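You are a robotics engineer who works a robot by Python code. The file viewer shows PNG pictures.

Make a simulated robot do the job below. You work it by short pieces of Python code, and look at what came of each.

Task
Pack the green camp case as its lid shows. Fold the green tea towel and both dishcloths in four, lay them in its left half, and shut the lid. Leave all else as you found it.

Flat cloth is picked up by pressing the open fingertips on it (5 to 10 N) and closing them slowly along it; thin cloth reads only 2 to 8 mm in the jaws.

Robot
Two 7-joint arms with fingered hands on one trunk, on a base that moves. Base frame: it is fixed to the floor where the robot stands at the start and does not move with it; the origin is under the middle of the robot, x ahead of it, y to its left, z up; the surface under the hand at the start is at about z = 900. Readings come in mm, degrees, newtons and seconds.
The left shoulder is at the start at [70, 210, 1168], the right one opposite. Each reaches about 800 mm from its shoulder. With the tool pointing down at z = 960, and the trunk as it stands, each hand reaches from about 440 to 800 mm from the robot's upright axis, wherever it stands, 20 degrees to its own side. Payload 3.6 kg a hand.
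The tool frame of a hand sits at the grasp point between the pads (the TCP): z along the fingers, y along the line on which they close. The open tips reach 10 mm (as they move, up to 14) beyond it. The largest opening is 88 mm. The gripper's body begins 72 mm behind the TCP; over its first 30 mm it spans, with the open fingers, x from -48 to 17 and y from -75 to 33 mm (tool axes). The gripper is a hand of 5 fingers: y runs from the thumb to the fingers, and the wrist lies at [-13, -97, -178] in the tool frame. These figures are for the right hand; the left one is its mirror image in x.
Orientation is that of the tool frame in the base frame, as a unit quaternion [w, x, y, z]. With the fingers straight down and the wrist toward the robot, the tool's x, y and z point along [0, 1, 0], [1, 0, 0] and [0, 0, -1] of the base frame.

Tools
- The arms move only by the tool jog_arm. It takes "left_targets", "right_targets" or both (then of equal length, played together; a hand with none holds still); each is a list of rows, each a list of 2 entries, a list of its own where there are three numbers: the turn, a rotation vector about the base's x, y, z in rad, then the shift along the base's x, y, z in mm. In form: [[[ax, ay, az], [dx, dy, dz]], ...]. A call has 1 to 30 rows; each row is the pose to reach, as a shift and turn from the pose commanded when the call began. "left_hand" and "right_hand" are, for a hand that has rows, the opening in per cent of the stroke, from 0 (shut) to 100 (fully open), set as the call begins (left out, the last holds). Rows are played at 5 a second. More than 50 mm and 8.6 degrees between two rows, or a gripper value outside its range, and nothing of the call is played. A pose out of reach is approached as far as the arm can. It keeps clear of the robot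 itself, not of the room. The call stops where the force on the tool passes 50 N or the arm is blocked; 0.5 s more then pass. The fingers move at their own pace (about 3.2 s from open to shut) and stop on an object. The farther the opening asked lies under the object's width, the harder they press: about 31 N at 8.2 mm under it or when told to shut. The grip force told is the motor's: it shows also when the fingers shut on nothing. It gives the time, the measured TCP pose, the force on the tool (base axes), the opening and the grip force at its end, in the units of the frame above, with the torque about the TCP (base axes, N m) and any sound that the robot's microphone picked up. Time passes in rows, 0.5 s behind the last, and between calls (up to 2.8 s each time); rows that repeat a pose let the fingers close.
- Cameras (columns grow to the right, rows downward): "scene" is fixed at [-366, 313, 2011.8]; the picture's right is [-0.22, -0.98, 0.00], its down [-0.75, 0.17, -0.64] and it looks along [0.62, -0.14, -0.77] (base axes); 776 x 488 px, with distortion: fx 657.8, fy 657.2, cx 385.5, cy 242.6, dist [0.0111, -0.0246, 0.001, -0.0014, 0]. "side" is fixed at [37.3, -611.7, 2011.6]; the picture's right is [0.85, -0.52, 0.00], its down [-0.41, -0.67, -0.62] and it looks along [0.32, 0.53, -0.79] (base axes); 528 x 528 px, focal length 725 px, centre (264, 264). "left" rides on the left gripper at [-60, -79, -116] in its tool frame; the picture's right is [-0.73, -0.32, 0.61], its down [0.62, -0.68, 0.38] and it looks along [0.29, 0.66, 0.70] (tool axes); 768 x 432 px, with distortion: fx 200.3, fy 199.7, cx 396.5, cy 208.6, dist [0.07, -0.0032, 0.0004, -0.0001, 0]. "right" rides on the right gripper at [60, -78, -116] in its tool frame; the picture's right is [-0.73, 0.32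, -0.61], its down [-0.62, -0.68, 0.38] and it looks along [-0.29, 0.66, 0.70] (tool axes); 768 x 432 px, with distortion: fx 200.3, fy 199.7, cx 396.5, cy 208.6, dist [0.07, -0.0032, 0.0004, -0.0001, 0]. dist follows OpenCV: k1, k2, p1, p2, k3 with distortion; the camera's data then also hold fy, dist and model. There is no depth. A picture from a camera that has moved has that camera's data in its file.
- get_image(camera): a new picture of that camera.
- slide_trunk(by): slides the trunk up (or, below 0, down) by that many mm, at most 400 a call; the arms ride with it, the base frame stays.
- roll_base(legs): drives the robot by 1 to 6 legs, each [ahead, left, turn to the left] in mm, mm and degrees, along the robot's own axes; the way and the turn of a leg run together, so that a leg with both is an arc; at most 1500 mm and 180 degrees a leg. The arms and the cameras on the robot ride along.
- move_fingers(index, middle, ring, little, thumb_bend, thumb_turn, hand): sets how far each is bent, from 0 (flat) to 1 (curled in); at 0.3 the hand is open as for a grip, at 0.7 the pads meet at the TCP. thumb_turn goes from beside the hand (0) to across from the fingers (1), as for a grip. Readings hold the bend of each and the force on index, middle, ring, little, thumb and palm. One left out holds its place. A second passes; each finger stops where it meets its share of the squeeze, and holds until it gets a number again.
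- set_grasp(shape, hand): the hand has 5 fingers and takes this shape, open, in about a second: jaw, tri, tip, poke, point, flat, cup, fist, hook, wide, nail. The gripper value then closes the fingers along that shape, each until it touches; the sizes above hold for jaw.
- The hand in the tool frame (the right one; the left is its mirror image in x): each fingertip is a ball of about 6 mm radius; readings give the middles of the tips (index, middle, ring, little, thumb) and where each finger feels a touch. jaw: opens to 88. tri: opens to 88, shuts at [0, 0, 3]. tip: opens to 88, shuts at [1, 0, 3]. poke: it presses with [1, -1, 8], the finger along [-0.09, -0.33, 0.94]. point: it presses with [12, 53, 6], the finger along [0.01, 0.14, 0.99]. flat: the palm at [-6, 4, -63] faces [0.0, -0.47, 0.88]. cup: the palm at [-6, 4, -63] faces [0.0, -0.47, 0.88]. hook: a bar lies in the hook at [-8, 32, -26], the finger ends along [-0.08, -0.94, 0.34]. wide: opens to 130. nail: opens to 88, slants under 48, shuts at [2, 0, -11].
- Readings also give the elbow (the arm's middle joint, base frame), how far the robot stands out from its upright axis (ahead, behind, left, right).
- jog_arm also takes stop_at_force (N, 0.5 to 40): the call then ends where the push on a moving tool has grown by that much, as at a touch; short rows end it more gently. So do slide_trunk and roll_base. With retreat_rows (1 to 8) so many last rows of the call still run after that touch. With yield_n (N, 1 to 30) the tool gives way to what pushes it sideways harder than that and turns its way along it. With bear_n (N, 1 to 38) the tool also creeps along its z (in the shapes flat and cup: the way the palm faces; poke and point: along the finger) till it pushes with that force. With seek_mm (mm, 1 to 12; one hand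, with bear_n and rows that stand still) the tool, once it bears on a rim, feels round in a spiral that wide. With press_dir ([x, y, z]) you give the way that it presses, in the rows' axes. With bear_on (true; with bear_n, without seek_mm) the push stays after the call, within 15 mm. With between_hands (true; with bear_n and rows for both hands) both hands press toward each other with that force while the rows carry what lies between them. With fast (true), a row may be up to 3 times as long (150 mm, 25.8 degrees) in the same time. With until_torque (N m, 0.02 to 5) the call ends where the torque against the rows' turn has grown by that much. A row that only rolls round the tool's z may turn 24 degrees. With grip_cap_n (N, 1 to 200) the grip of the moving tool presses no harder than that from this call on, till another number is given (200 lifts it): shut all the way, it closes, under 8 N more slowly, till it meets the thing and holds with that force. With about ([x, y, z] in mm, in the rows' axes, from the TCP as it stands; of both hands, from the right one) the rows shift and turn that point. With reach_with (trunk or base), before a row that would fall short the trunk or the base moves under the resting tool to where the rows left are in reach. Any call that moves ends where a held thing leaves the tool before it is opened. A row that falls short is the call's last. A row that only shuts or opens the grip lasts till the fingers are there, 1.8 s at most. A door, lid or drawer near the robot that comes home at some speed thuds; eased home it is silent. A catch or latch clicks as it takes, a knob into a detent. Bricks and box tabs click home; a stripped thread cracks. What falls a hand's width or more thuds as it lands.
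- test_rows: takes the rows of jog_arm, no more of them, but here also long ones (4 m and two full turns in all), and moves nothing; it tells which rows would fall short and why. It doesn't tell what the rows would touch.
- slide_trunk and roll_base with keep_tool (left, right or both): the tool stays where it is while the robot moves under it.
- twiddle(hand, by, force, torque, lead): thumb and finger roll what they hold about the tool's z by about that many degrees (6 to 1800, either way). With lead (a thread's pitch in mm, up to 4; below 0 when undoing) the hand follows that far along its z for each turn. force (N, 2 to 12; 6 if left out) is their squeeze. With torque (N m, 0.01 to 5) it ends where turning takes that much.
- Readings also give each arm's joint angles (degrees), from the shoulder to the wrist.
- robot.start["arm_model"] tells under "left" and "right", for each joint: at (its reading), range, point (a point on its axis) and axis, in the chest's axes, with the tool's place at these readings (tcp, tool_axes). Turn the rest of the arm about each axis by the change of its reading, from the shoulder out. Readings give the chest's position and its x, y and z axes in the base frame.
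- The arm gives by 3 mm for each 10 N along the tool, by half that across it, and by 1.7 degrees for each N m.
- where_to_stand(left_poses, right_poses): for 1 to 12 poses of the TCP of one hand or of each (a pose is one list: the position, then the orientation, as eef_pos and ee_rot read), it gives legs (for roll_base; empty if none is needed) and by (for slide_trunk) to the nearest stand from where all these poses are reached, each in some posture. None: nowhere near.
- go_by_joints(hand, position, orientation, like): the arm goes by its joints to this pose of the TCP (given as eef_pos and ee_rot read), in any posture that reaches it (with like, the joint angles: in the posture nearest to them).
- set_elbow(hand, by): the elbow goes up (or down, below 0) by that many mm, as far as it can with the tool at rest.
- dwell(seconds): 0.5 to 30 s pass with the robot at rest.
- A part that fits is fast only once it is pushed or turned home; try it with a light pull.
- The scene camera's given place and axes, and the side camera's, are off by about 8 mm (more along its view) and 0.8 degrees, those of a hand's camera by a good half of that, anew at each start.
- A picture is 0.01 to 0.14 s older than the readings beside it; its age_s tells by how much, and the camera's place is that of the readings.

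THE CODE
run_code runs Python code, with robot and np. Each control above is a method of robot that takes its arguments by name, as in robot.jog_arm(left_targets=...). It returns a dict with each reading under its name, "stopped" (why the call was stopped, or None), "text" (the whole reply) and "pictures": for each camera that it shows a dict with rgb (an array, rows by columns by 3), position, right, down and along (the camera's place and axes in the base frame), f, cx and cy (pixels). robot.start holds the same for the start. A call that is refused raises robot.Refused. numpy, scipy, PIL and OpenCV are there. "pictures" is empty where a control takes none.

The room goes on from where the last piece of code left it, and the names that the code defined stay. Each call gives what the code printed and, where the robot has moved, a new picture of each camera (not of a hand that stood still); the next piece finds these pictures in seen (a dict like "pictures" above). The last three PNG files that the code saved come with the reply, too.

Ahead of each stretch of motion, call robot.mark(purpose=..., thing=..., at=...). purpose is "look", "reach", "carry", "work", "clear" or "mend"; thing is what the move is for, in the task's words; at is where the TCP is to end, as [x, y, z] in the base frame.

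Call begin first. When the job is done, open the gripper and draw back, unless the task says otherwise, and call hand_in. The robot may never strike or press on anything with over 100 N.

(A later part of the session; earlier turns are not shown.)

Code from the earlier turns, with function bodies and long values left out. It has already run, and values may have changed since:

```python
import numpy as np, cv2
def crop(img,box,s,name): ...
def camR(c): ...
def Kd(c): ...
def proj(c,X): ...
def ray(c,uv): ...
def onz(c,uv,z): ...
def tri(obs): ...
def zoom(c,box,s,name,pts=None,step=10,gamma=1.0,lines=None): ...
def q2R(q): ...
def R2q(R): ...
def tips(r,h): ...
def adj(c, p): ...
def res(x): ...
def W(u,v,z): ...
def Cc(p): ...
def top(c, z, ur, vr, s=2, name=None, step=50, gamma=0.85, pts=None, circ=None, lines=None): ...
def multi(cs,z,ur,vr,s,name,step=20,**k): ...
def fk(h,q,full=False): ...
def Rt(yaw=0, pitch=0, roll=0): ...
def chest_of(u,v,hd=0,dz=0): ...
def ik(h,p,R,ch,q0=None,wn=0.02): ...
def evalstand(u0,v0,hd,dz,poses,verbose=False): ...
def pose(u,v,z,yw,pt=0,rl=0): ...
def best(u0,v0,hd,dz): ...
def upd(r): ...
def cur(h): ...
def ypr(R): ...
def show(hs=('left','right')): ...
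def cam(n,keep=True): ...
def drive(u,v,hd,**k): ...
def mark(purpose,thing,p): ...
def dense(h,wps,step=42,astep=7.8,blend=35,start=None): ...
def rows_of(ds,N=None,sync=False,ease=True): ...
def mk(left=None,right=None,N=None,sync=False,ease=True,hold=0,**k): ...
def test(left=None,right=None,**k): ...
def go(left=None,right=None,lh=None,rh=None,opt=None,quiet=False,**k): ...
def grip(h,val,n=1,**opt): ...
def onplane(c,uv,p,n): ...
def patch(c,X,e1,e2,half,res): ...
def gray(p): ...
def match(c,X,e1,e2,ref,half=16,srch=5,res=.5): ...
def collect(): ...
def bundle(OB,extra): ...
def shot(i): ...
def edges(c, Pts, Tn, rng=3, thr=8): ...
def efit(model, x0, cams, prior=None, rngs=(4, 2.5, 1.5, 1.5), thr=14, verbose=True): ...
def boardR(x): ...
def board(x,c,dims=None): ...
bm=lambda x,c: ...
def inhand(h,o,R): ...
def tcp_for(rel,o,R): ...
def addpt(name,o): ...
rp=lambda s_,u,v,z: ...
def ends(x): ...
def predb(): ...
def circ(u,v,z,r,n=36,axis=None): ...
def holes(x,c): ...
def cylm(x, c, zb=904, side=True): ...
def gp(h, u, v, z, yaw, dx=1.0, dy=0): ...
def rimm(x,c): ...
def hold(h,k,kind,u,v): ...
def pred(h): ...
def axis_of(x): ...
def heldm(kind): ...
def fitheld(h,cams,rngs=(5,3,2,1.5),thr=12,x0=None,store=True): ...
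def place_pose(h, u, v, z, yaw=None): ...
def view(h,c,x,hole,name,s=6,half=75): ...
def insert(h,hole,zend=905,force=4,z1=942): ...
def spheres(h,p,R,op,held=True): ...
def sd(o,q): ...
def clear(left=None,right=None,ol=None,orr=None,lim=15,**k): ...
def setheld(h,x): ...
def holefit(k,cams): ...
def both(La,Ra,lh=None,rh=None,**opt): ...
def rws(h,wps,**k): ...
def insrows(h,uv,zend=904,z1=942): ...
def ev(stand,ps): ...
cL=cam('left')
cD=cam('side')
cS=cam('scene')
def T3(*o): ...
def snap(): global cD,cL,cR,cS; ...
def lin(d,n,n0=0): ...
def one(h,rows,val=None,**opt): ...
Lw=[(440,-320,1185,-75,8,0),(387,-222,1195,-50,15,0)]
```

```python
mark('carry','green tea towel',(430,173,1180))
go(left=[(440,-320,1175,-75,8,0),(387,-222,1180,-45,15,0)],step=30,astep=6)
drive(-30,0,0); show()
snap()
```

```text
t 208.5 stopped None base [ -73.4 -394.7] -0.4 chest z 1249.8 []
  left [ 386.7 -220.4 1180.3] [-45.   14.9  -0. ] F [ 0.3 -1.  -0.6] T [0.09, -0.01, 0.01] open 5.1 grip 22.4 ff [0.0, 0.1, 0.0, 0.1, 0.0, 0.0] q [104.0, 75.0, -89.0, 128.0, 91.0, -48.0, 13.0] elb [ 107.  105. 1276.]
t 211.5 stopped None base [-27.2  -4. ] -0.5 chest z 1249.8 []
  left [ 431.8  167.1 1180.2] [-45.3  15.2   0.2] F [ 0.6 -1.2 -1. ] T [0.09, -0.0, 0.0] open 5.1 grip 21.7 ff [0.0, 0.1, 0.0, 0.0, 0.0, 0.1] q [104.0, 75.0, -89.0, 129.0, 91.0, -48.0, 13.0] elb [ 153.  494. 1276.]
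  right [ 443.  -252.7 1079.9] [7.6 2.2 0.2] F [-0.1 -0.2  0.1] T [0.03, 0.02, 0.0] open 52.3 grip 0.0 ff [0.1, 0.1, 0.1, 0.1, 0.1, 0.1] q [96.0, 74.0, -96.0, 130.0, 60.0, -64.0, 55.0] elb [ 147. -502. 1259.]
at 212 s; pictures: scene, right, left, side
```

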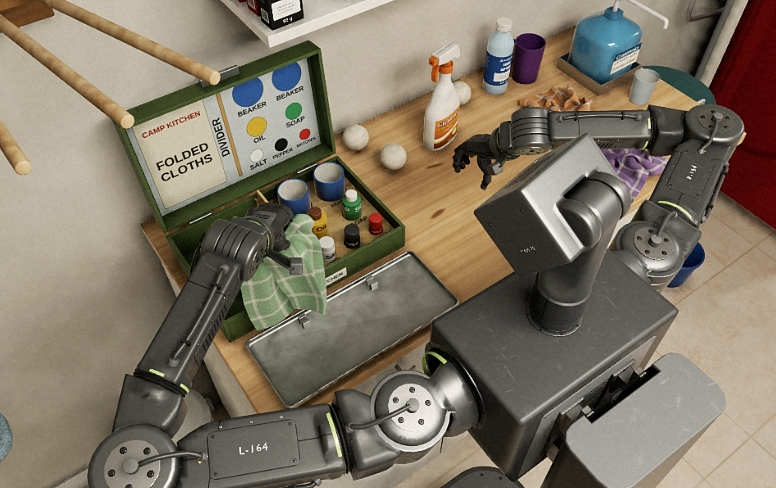

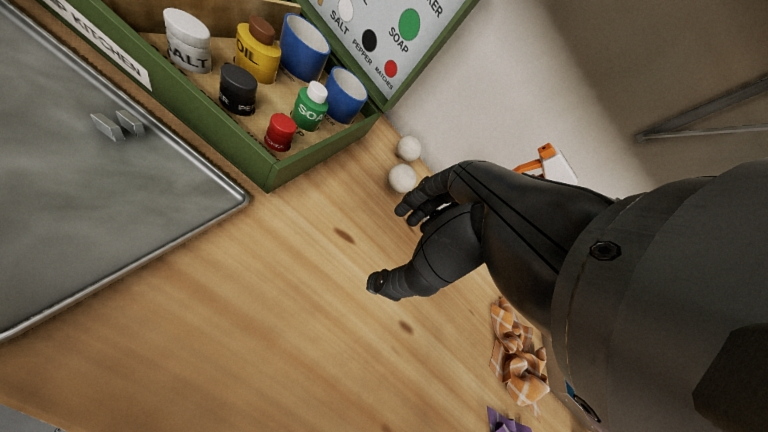

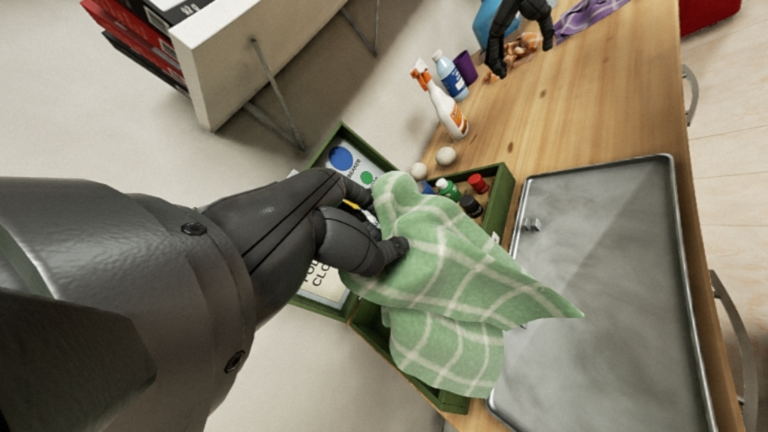

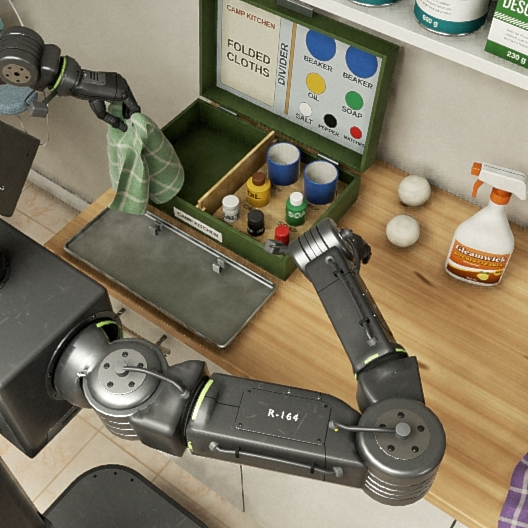

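```python
zoom(cD,(70,70,230,250),6,'d.png')
P1=[(410,173,1150,-25,12,0),(412,173,1095,-12,10,0)]
clear(P1,None,ol=0)
P2=P1+[(490,173,1070,-3,8,0),(575,173,1035,0,5,0),(620,173,998,0,3,0),(680,173,990,0,0,0),(700,173,930,0,0,0)]
clear(P2,None,ol=0,step=30)
```

```text
6 rows; hands apart 299 {}
every row is in reach
18 rows; hands apart 283 {}
every row is in reach
at 213 s; pictures: scene, side, d.png
```

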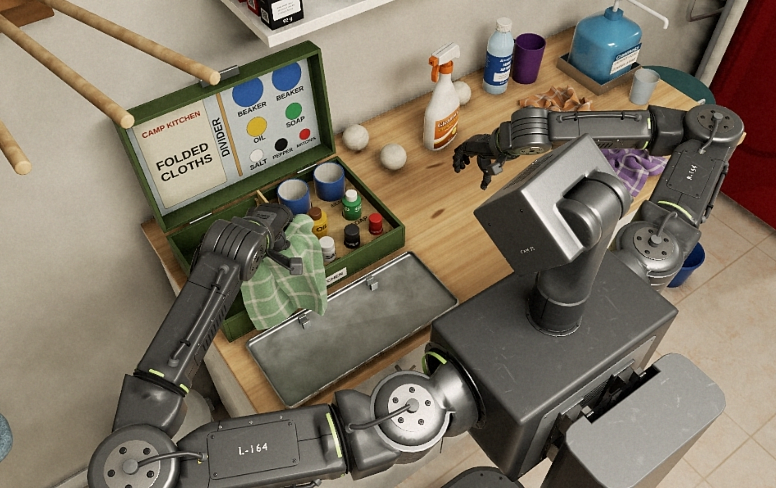

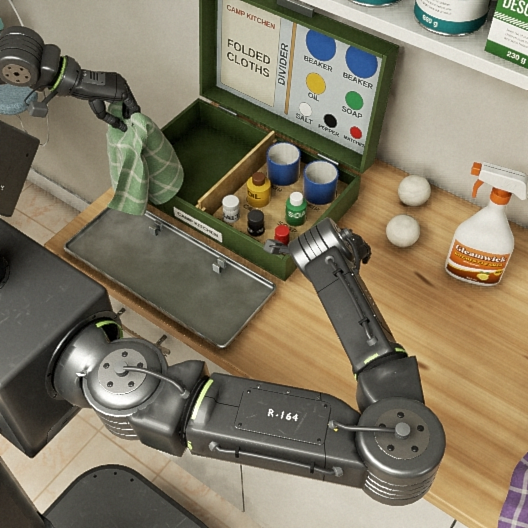

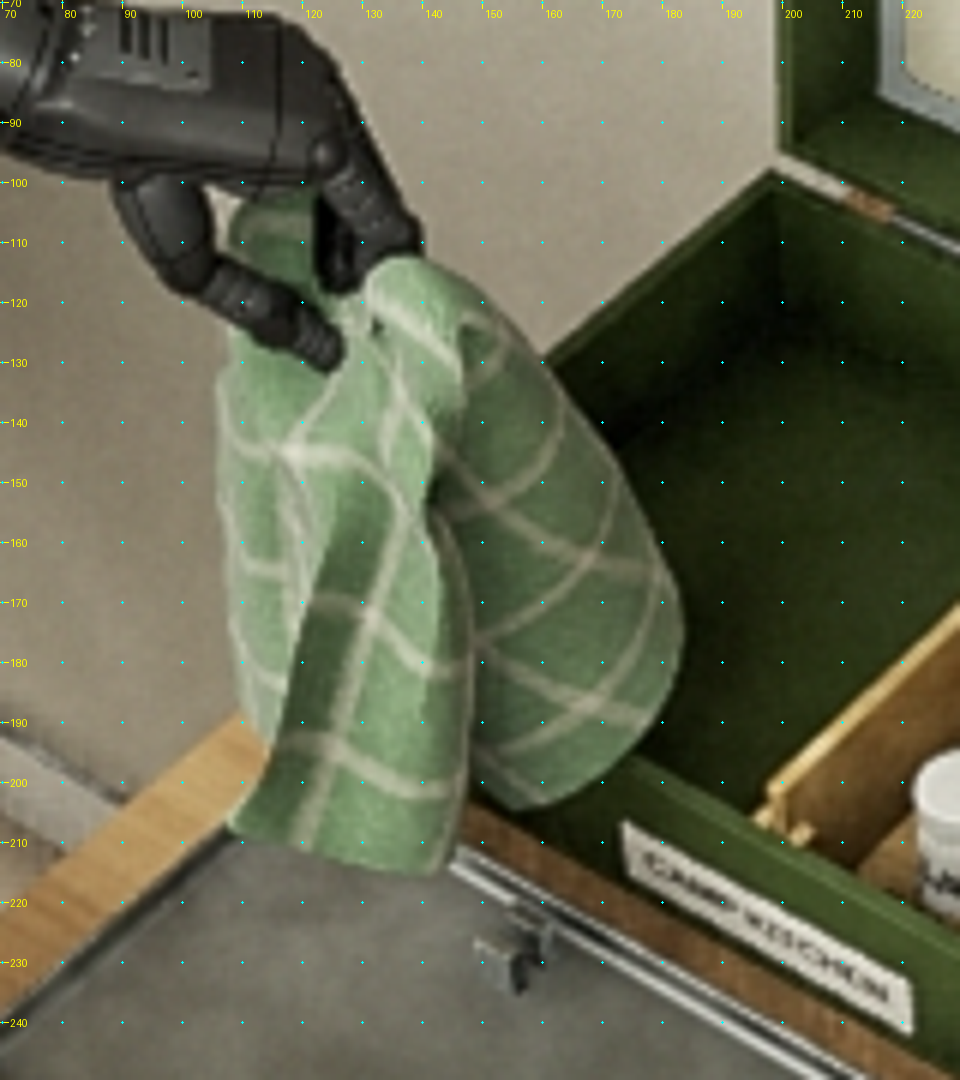

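```python
mark('carry','green tea towel',(405,173,1100))
go(left=[(403,173,1160,-22,11,0),(405,173,1100,-10,10,0)],step=25,astep=6)
snap()
zoom(cD,(60,100,240,280),6,'d.png')
zoom(cL,(280,130,640,420),3,'l.png',gamma=0.9)
zoom(cS,(190,200,370,380),5,'s.png')
```

```text
t 215.3 stopped None base [-27.2  -3.9] -0.5 chest z 1249.8 []
  left [ 405.7  172.  1116.8] [-13.8  10.   -0.2] F [ 0.2 -0.6 -0.2] T [0.08, 0.0, 0.03] open 5.1 grip 21.9 ff [0.1, 0.0, 0.1, 0.0, 0.1, 0.0] q [98.0, 71.0, -92.0, 144.0, 54.0, -69.0, 68.0] elb [ 174.  486. 1267.]
at 216 s; pictures: scene, left, side, d.png, l.png, s.png
```

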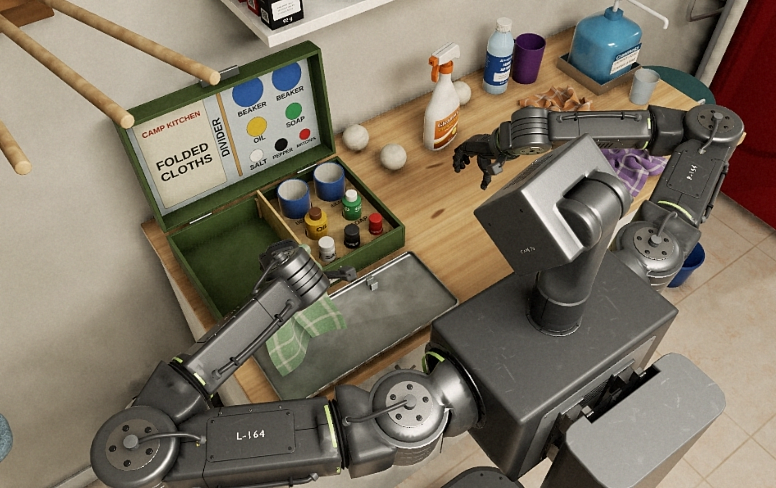

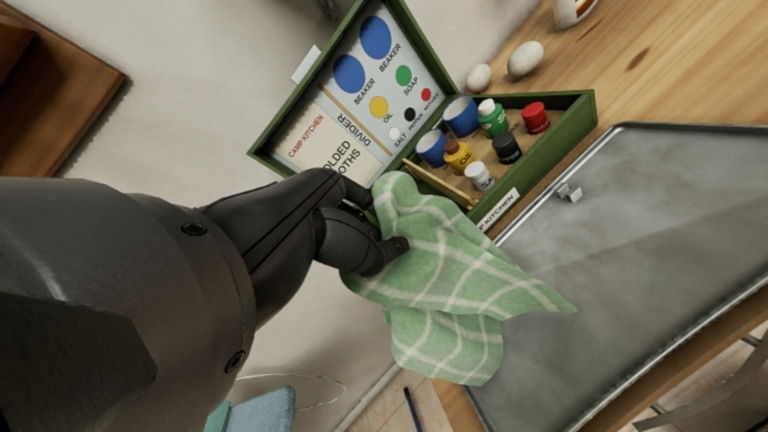

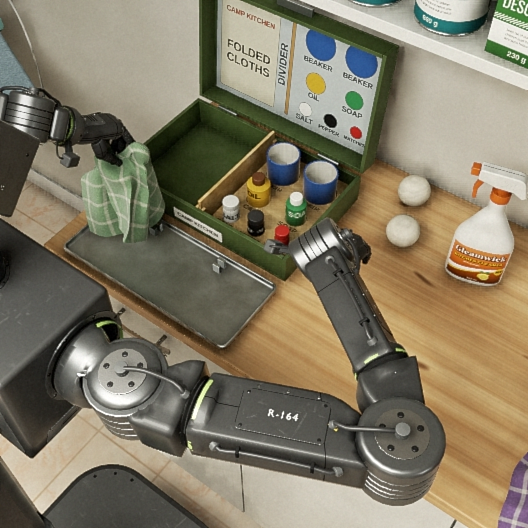

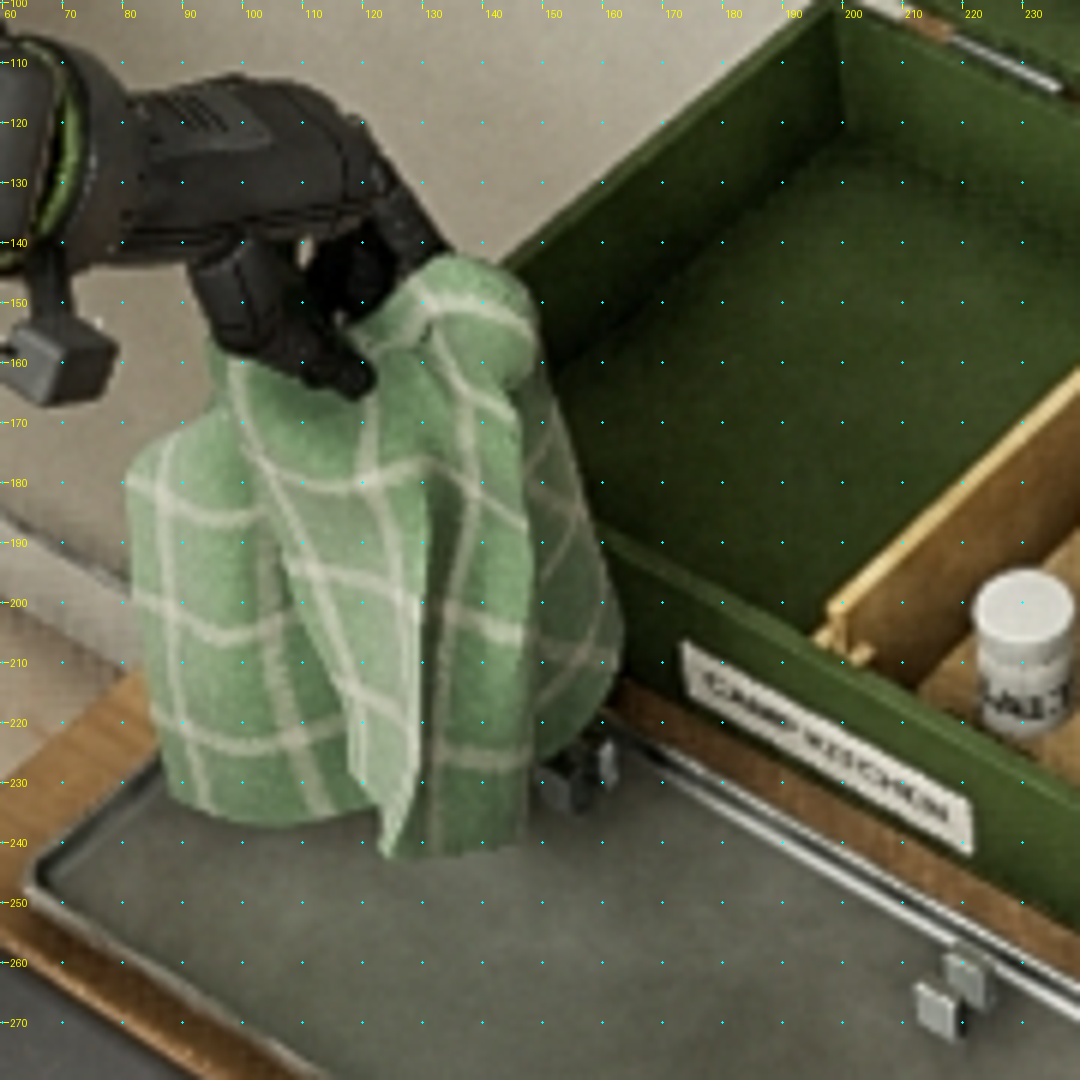

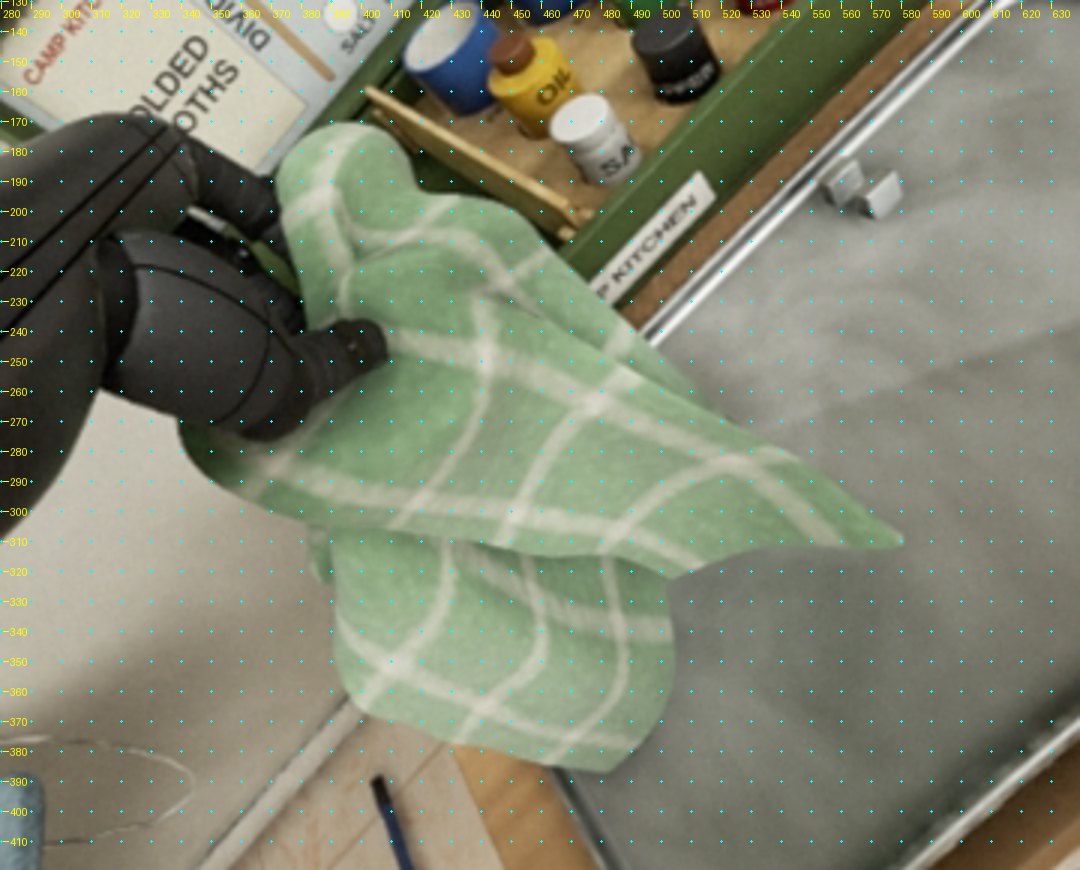

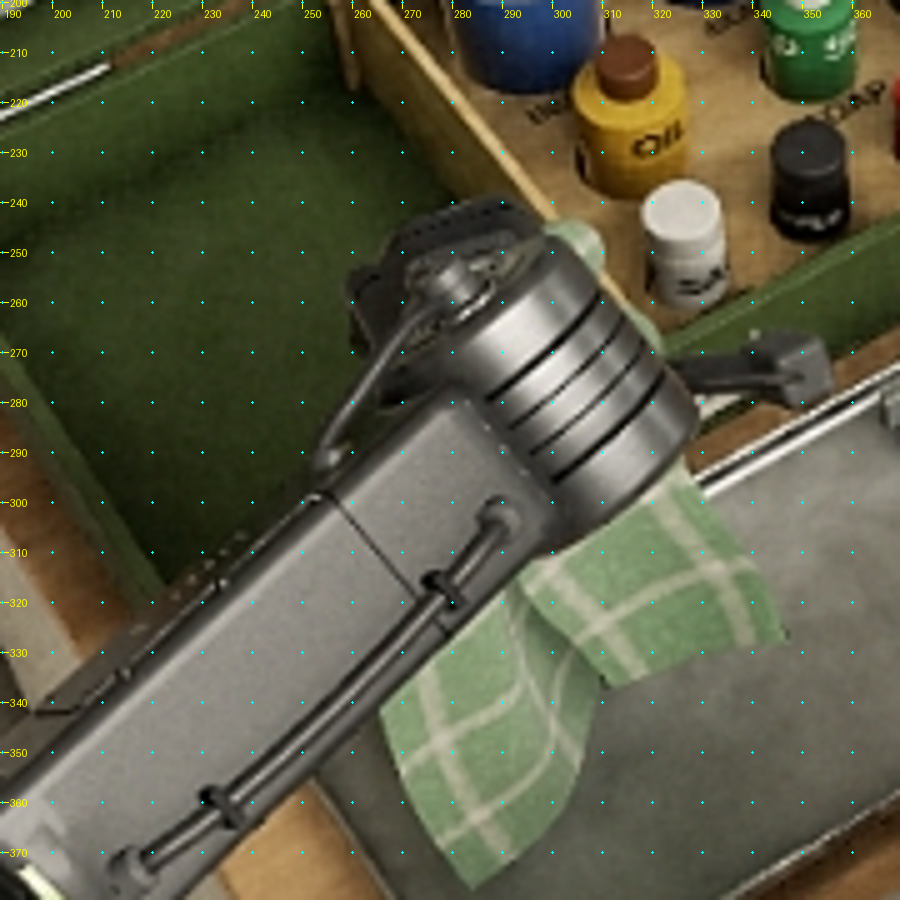

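```python
mark('carry','green tea towel',(640,170,998))
go(left=[(450,170,1095,-8,10,0),(505,170,1065,-3,8,0),(570,170,1025,0,5,0),(610,170,1000,0,3,0),(635,170,996,0,2,0)],step=16)
snap()
zoom(cD,(90,80,270,260),6,'d.png')
zoom(cL,(280,130,760,430),3,'l.png',gamma=0.9)
zoom(cS,(170,180,350,360),5,'s.png')
```

```text
t 219.9 stopped None base [-27.2  -3.9] -0.5 chest z 1246.1 []
  left [634.7 169.6 996.1] [ 0.2  2.1 -0. ] F [-0.3  0.   0. ] T [-0.01, -0.03, -0.03] open 5.1 grip 21.7 ff [0.0, 0.0, 0.0, 0.1, 0.0, 0.0] q [88.0, 37.0, -100.0, 82.0, 56.0, -54.0, 60.0] elb [ 309.  367. 1230.]
at 220 s; pictures: scene, left, side, d.png, l.png, s.png
```

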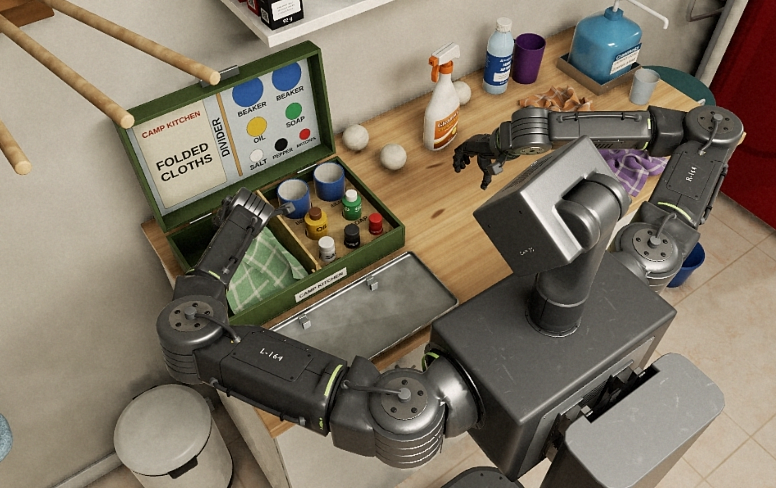

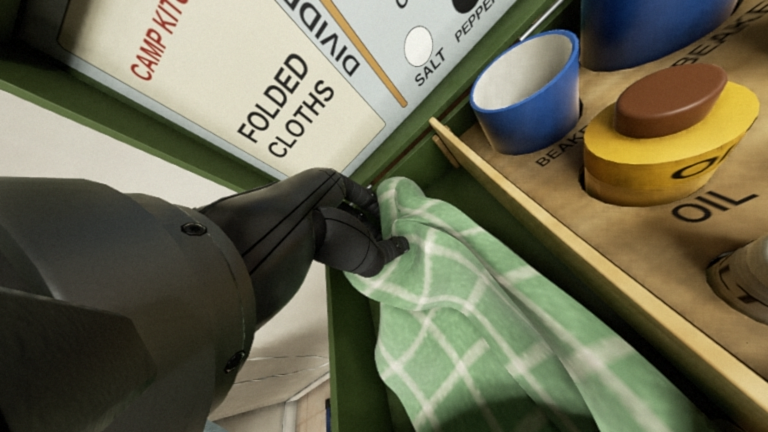

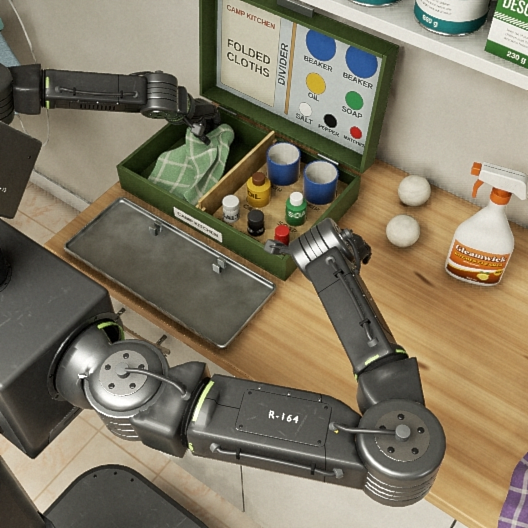

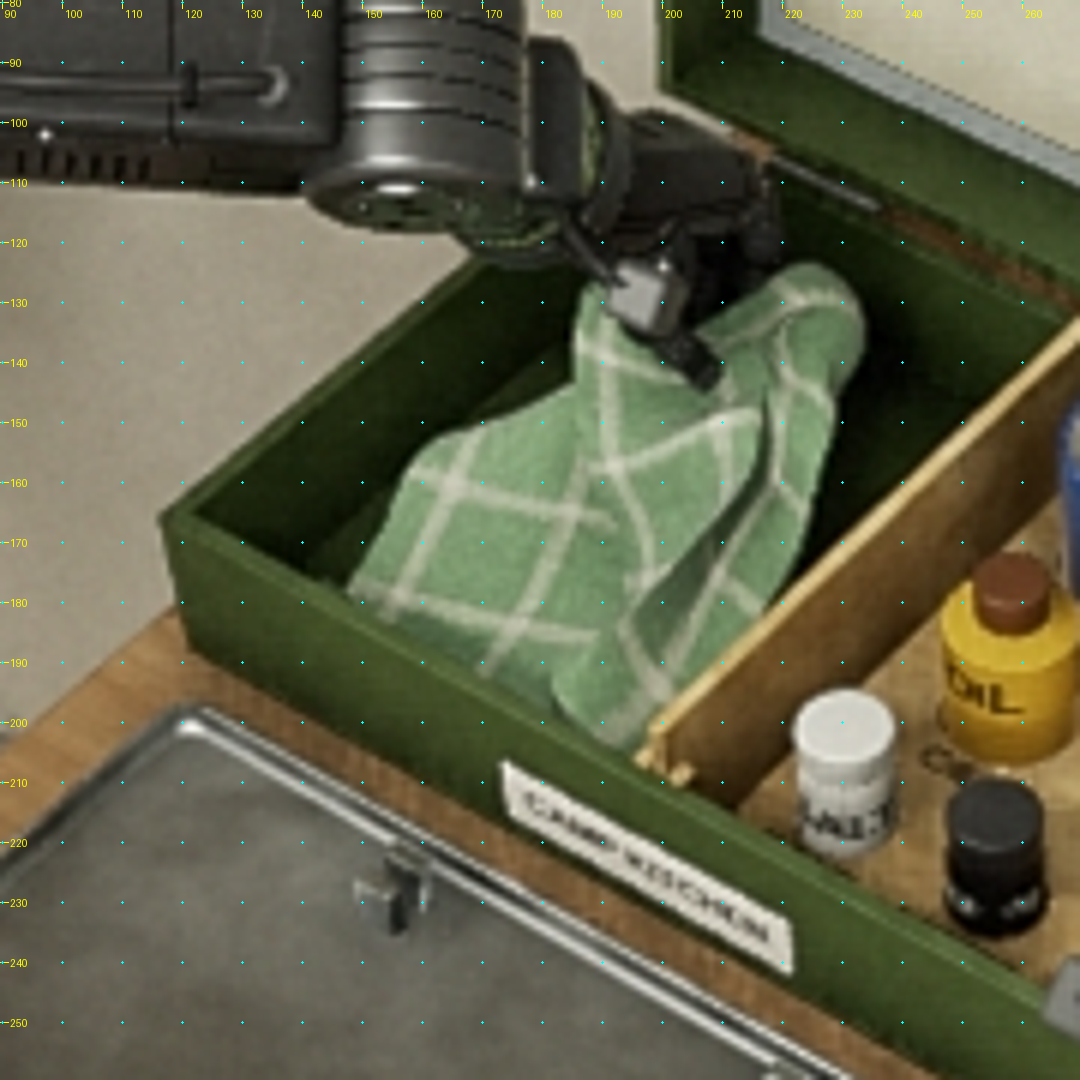

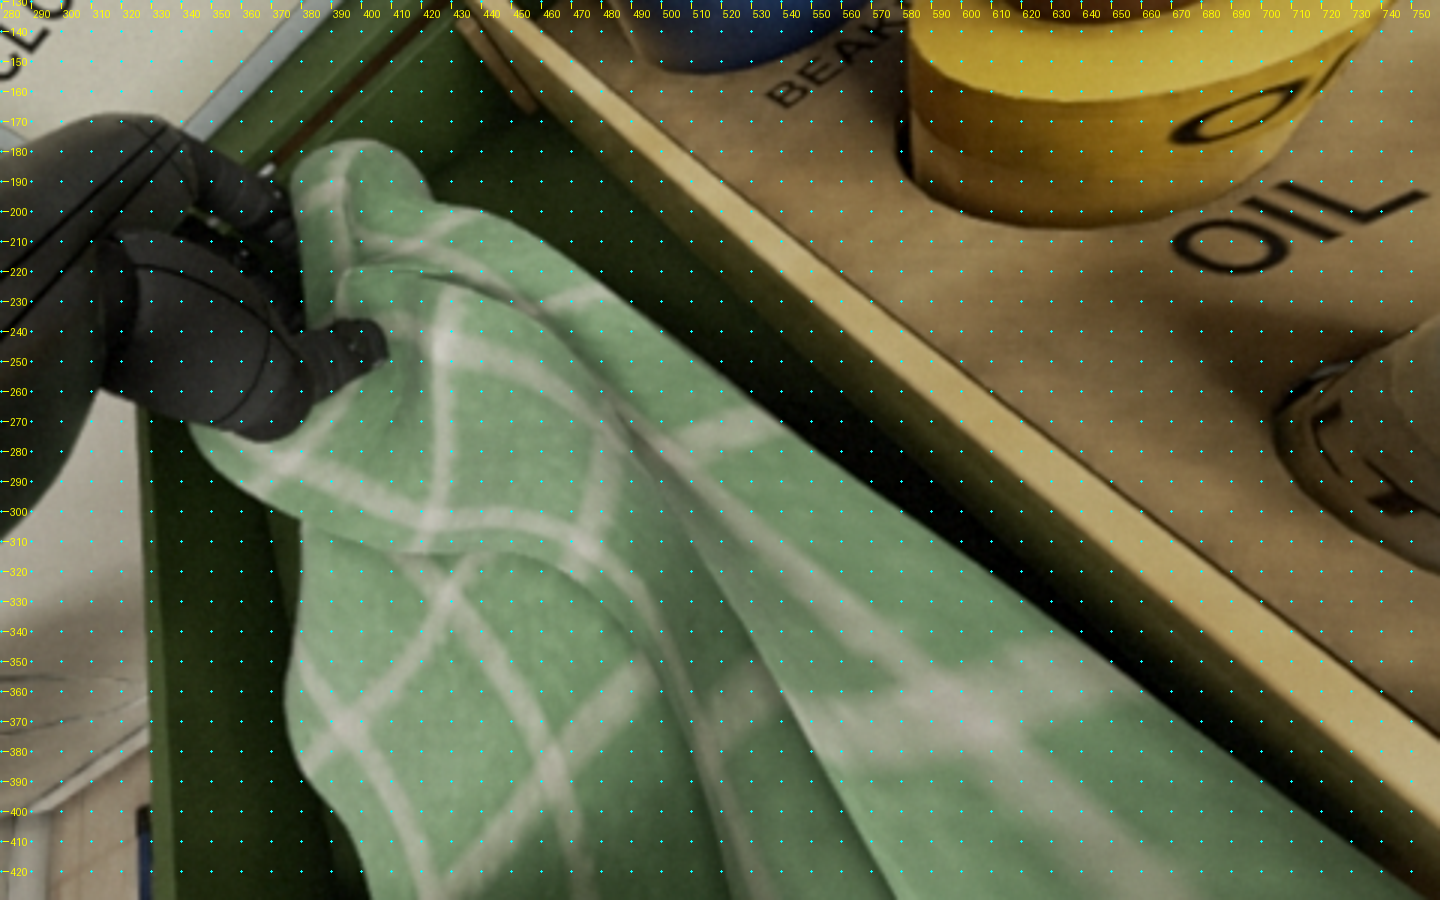

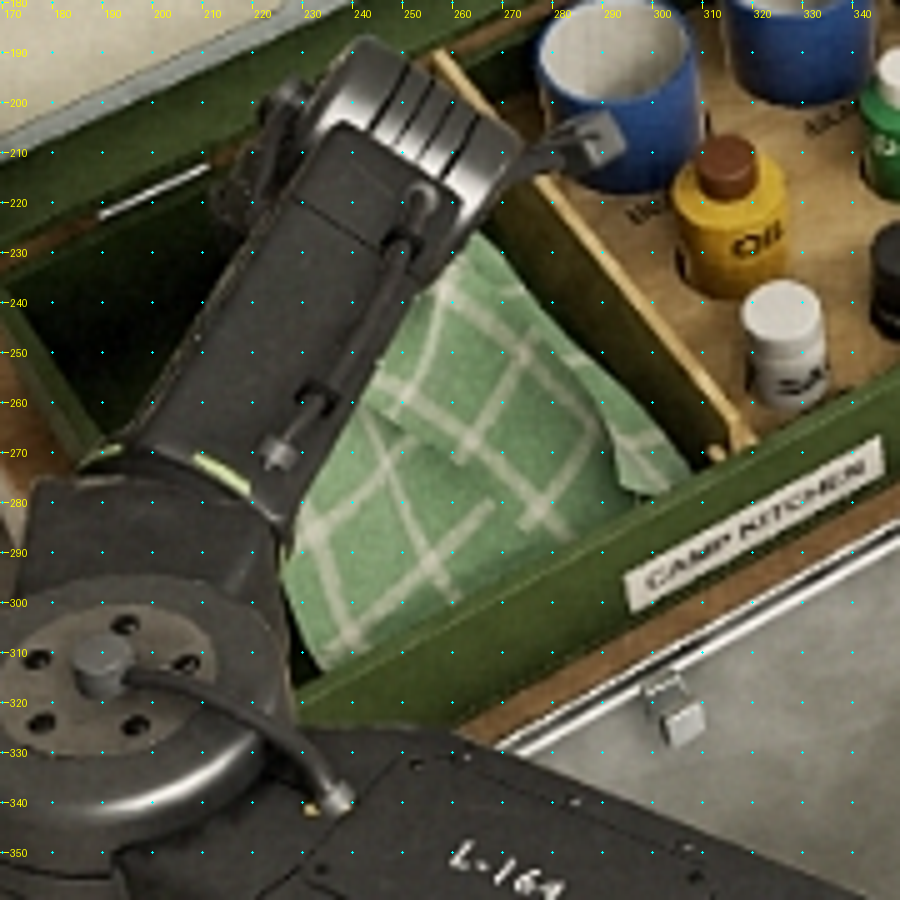

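```python
mark('carry','green tea towel',(698,176,928))
Lw=[(670,172,975,0,1,0),(692,175,945,0,0,0),(698,176,928,0,0,0)]
clear(Lw,None,ol=0,lim=30)
go(left=Lw,step=12,opt=dict(stop_at_force=8))
snap()
zoom(cD,(110,70,290,230),6,'d.png')
zoom(cL,(280,130,760,430),3,'l.png',gamma=0.9)
zoom(cS,(150,170,330,340),5,'s.png')
```

```text
4 rows; hands apart 329 {('left', 'wB'): (17.4, 4.0, 4.0)}
every row is in reach
t 224.9 stopped None base [-27.2  -3.9] -0.5 chest z 1249.5 []
  left [699.1 175.4 928.5] [-0.2  0.1  0.5] F [-0.9 -0.3  2.4] T [-0.03, -0.03, -0.03] open 5.1 grip 22.0 ff [0.0, 0.0, 0.0, 0.1, 0.0, 0.0] q [79.0, 21.0, -98.0, 46.0, 67.0, -42.0, 40.0] elb [ 336.  287. 1188.]
at 225 s; pictures: scene, left, side, d.png, l.png, s.png
```

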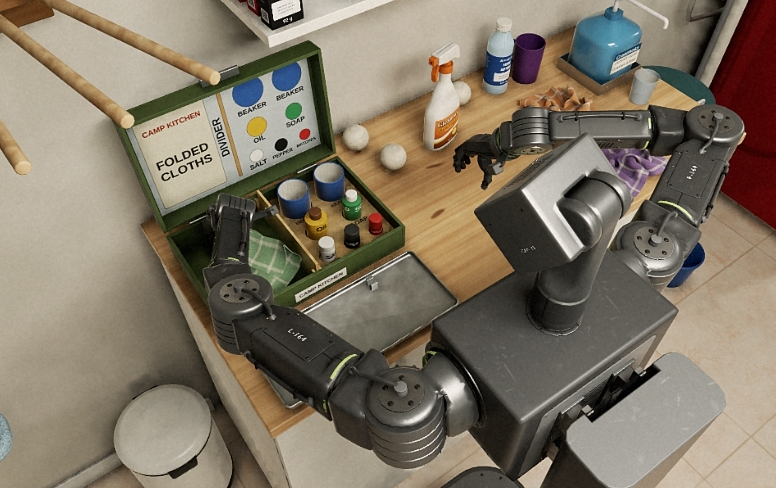

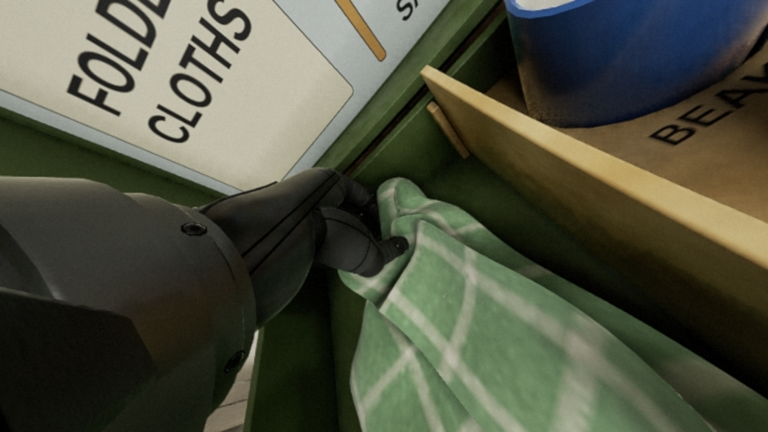

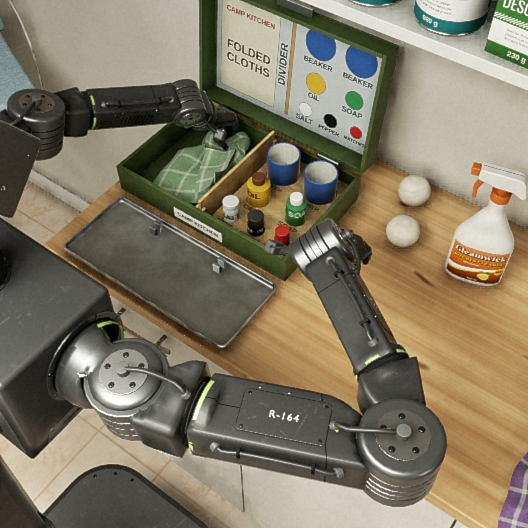

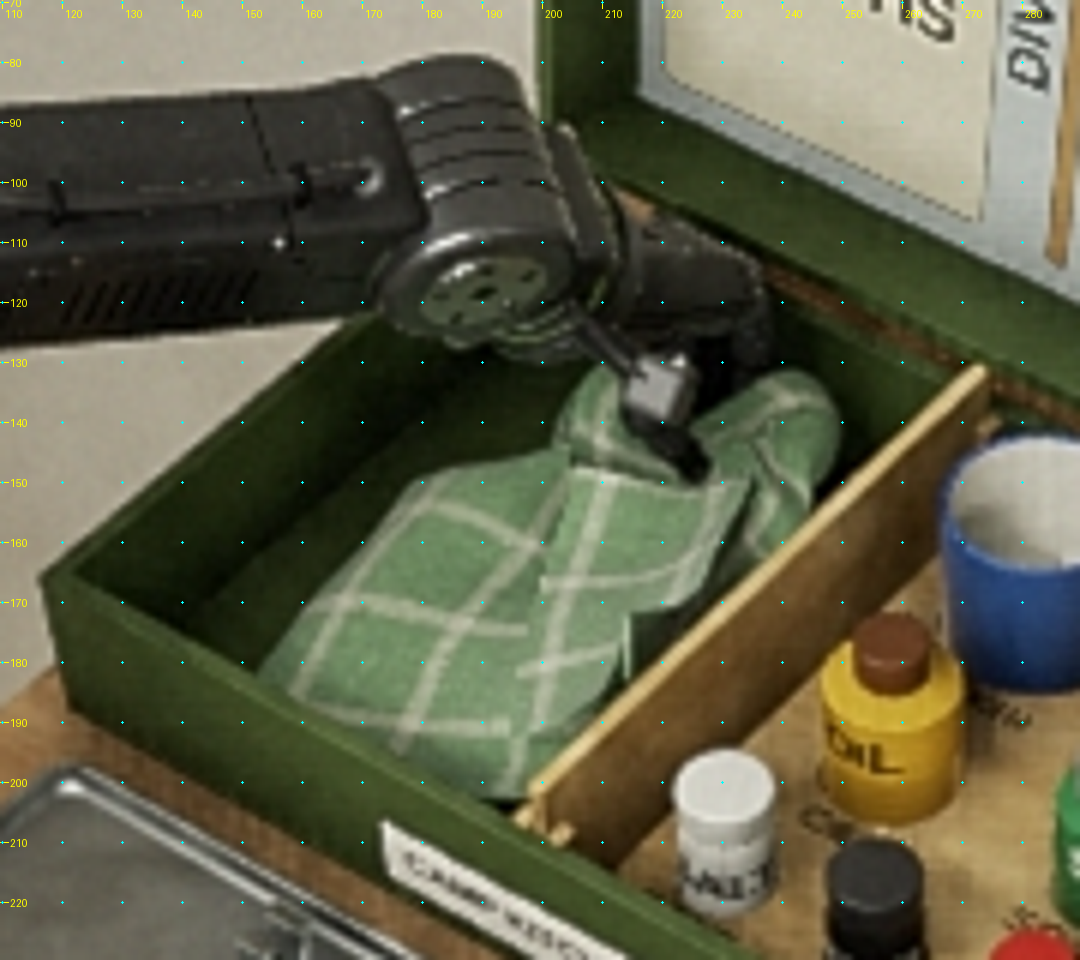

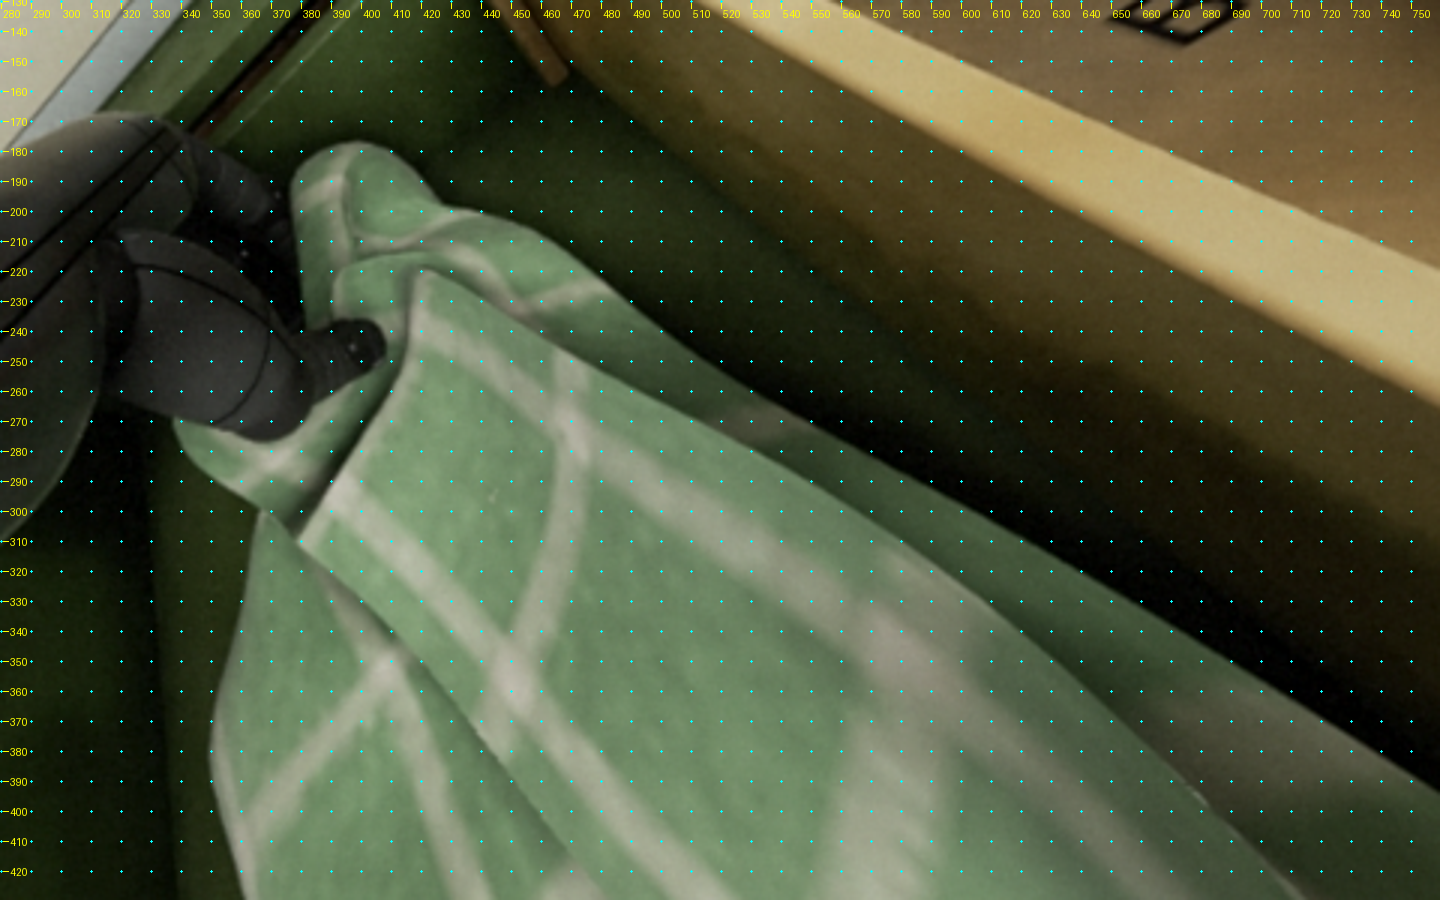

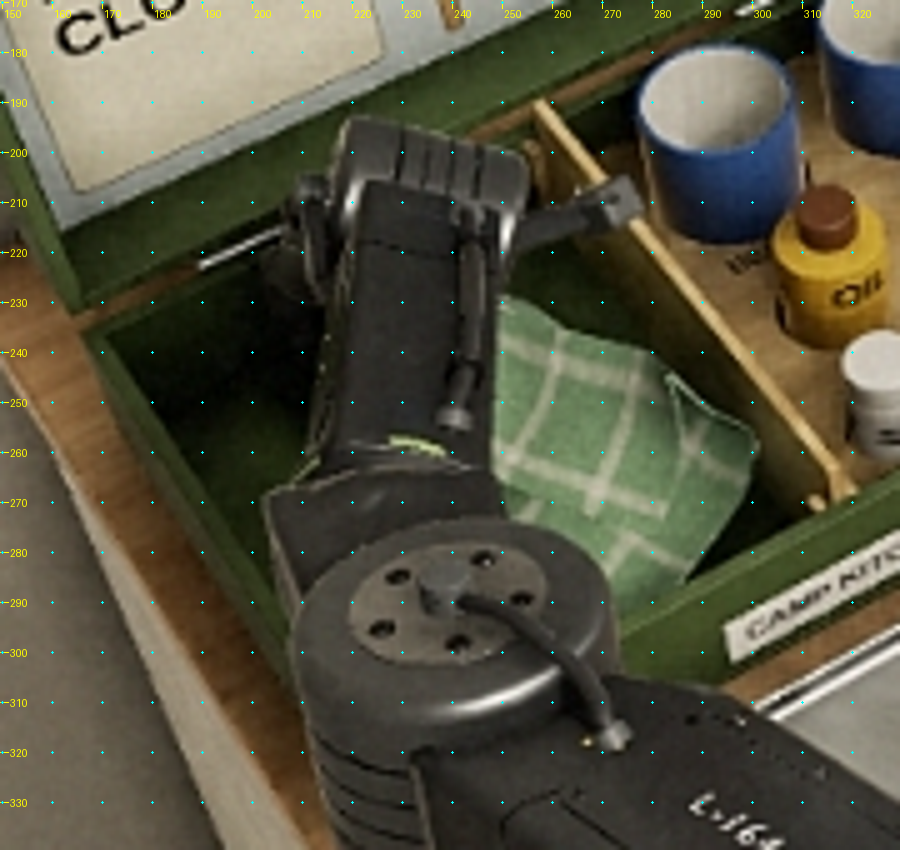

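```python
mark('clear','green tea towel',(640,200,1040))
go(left=[(702,188,926,0,0,0)],step=10)
one('left',lin((-14,0,0),6),45)
go(left=[(682,188,975,0,0,0),(640,215,1060,-10,5,0),(590,290,1120,-30,10,0)],step=28,lh=60)
snap()
zoom(cD,(110,70,290,230),6,'d.png')
zoom(cL,(280,100,760,430),3,'l.png',gamma=0.9)
zoom(cS,(150,170,330,340),5,'s.png')
```

```text
t 225.9 stopped None base [-27.3  -3.9] -0.5 chest z 1249.3 []
  left [702.1 188.8 927.1] [-0.   0.1 -0.2] F [-1.5 -0.7  4. ] T [0.04, -0.06, 0.02] open 5.1 grip 22.2 ff [0.1, 0.0, 0.0, 0.0, 0.0, 0.0] q [78.0, 22.0, -97.0, 44.0, 69.0, -41.0, 36.0] elb [ 334.  291. 1185.]
t 227.7 stopped None base [-27.2  -3.9] -0.5 chest z 1249.3 []
  left [687.6 188.6 926.1] [-0.   0.2 -0.1] F [ 1.  -0.2  1.5] T [0.01, 0.06, -0.03] open 22.6 grip 5.9 ff [0.0, 0.0, 0.0, 0.1, 0.1, 0.0] q [79.0, 26.0, -98.0, 53.0, 64.0, -42.0, 43.0] elb [ 329.  311. 1189.]
  right [ 442.8 -254.4 1079.7] [7.6 2.2 0.3] F [ 0.2 -0.7 -0.4] T [0.09, 0.02, 0.05] open 52.3 grip 0.1 ff [0.0, 0.0, 0.0, 0.0, 0.1, 0.1] q [96.0, 74.0, -96.0, 130.0, 60.0, -64.0, 55.0] elb [ 147. -502. 1259.]
t 230.9 stopped None base [-27.2  -3.9] -0.5 chest z 1249.9 []
  left [ 589.6  290.7 1119.5] [-29.9   9.7  -0.4] F [ 0.2 -0.8 -0.6] T [0.06, -0.04, 0.03] open 52.6 grip 0.0 ff [0.0, 0.0, 0.1, 0.1, 0.0, 0.0] q [93.0, 63.0, -89.0, 89.0, 96.0, -47.0, -5.0] elb [ 211.  467. 1260.]
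at 231 s; pictures: scene, left, side, d.png, l.png, s.png
```

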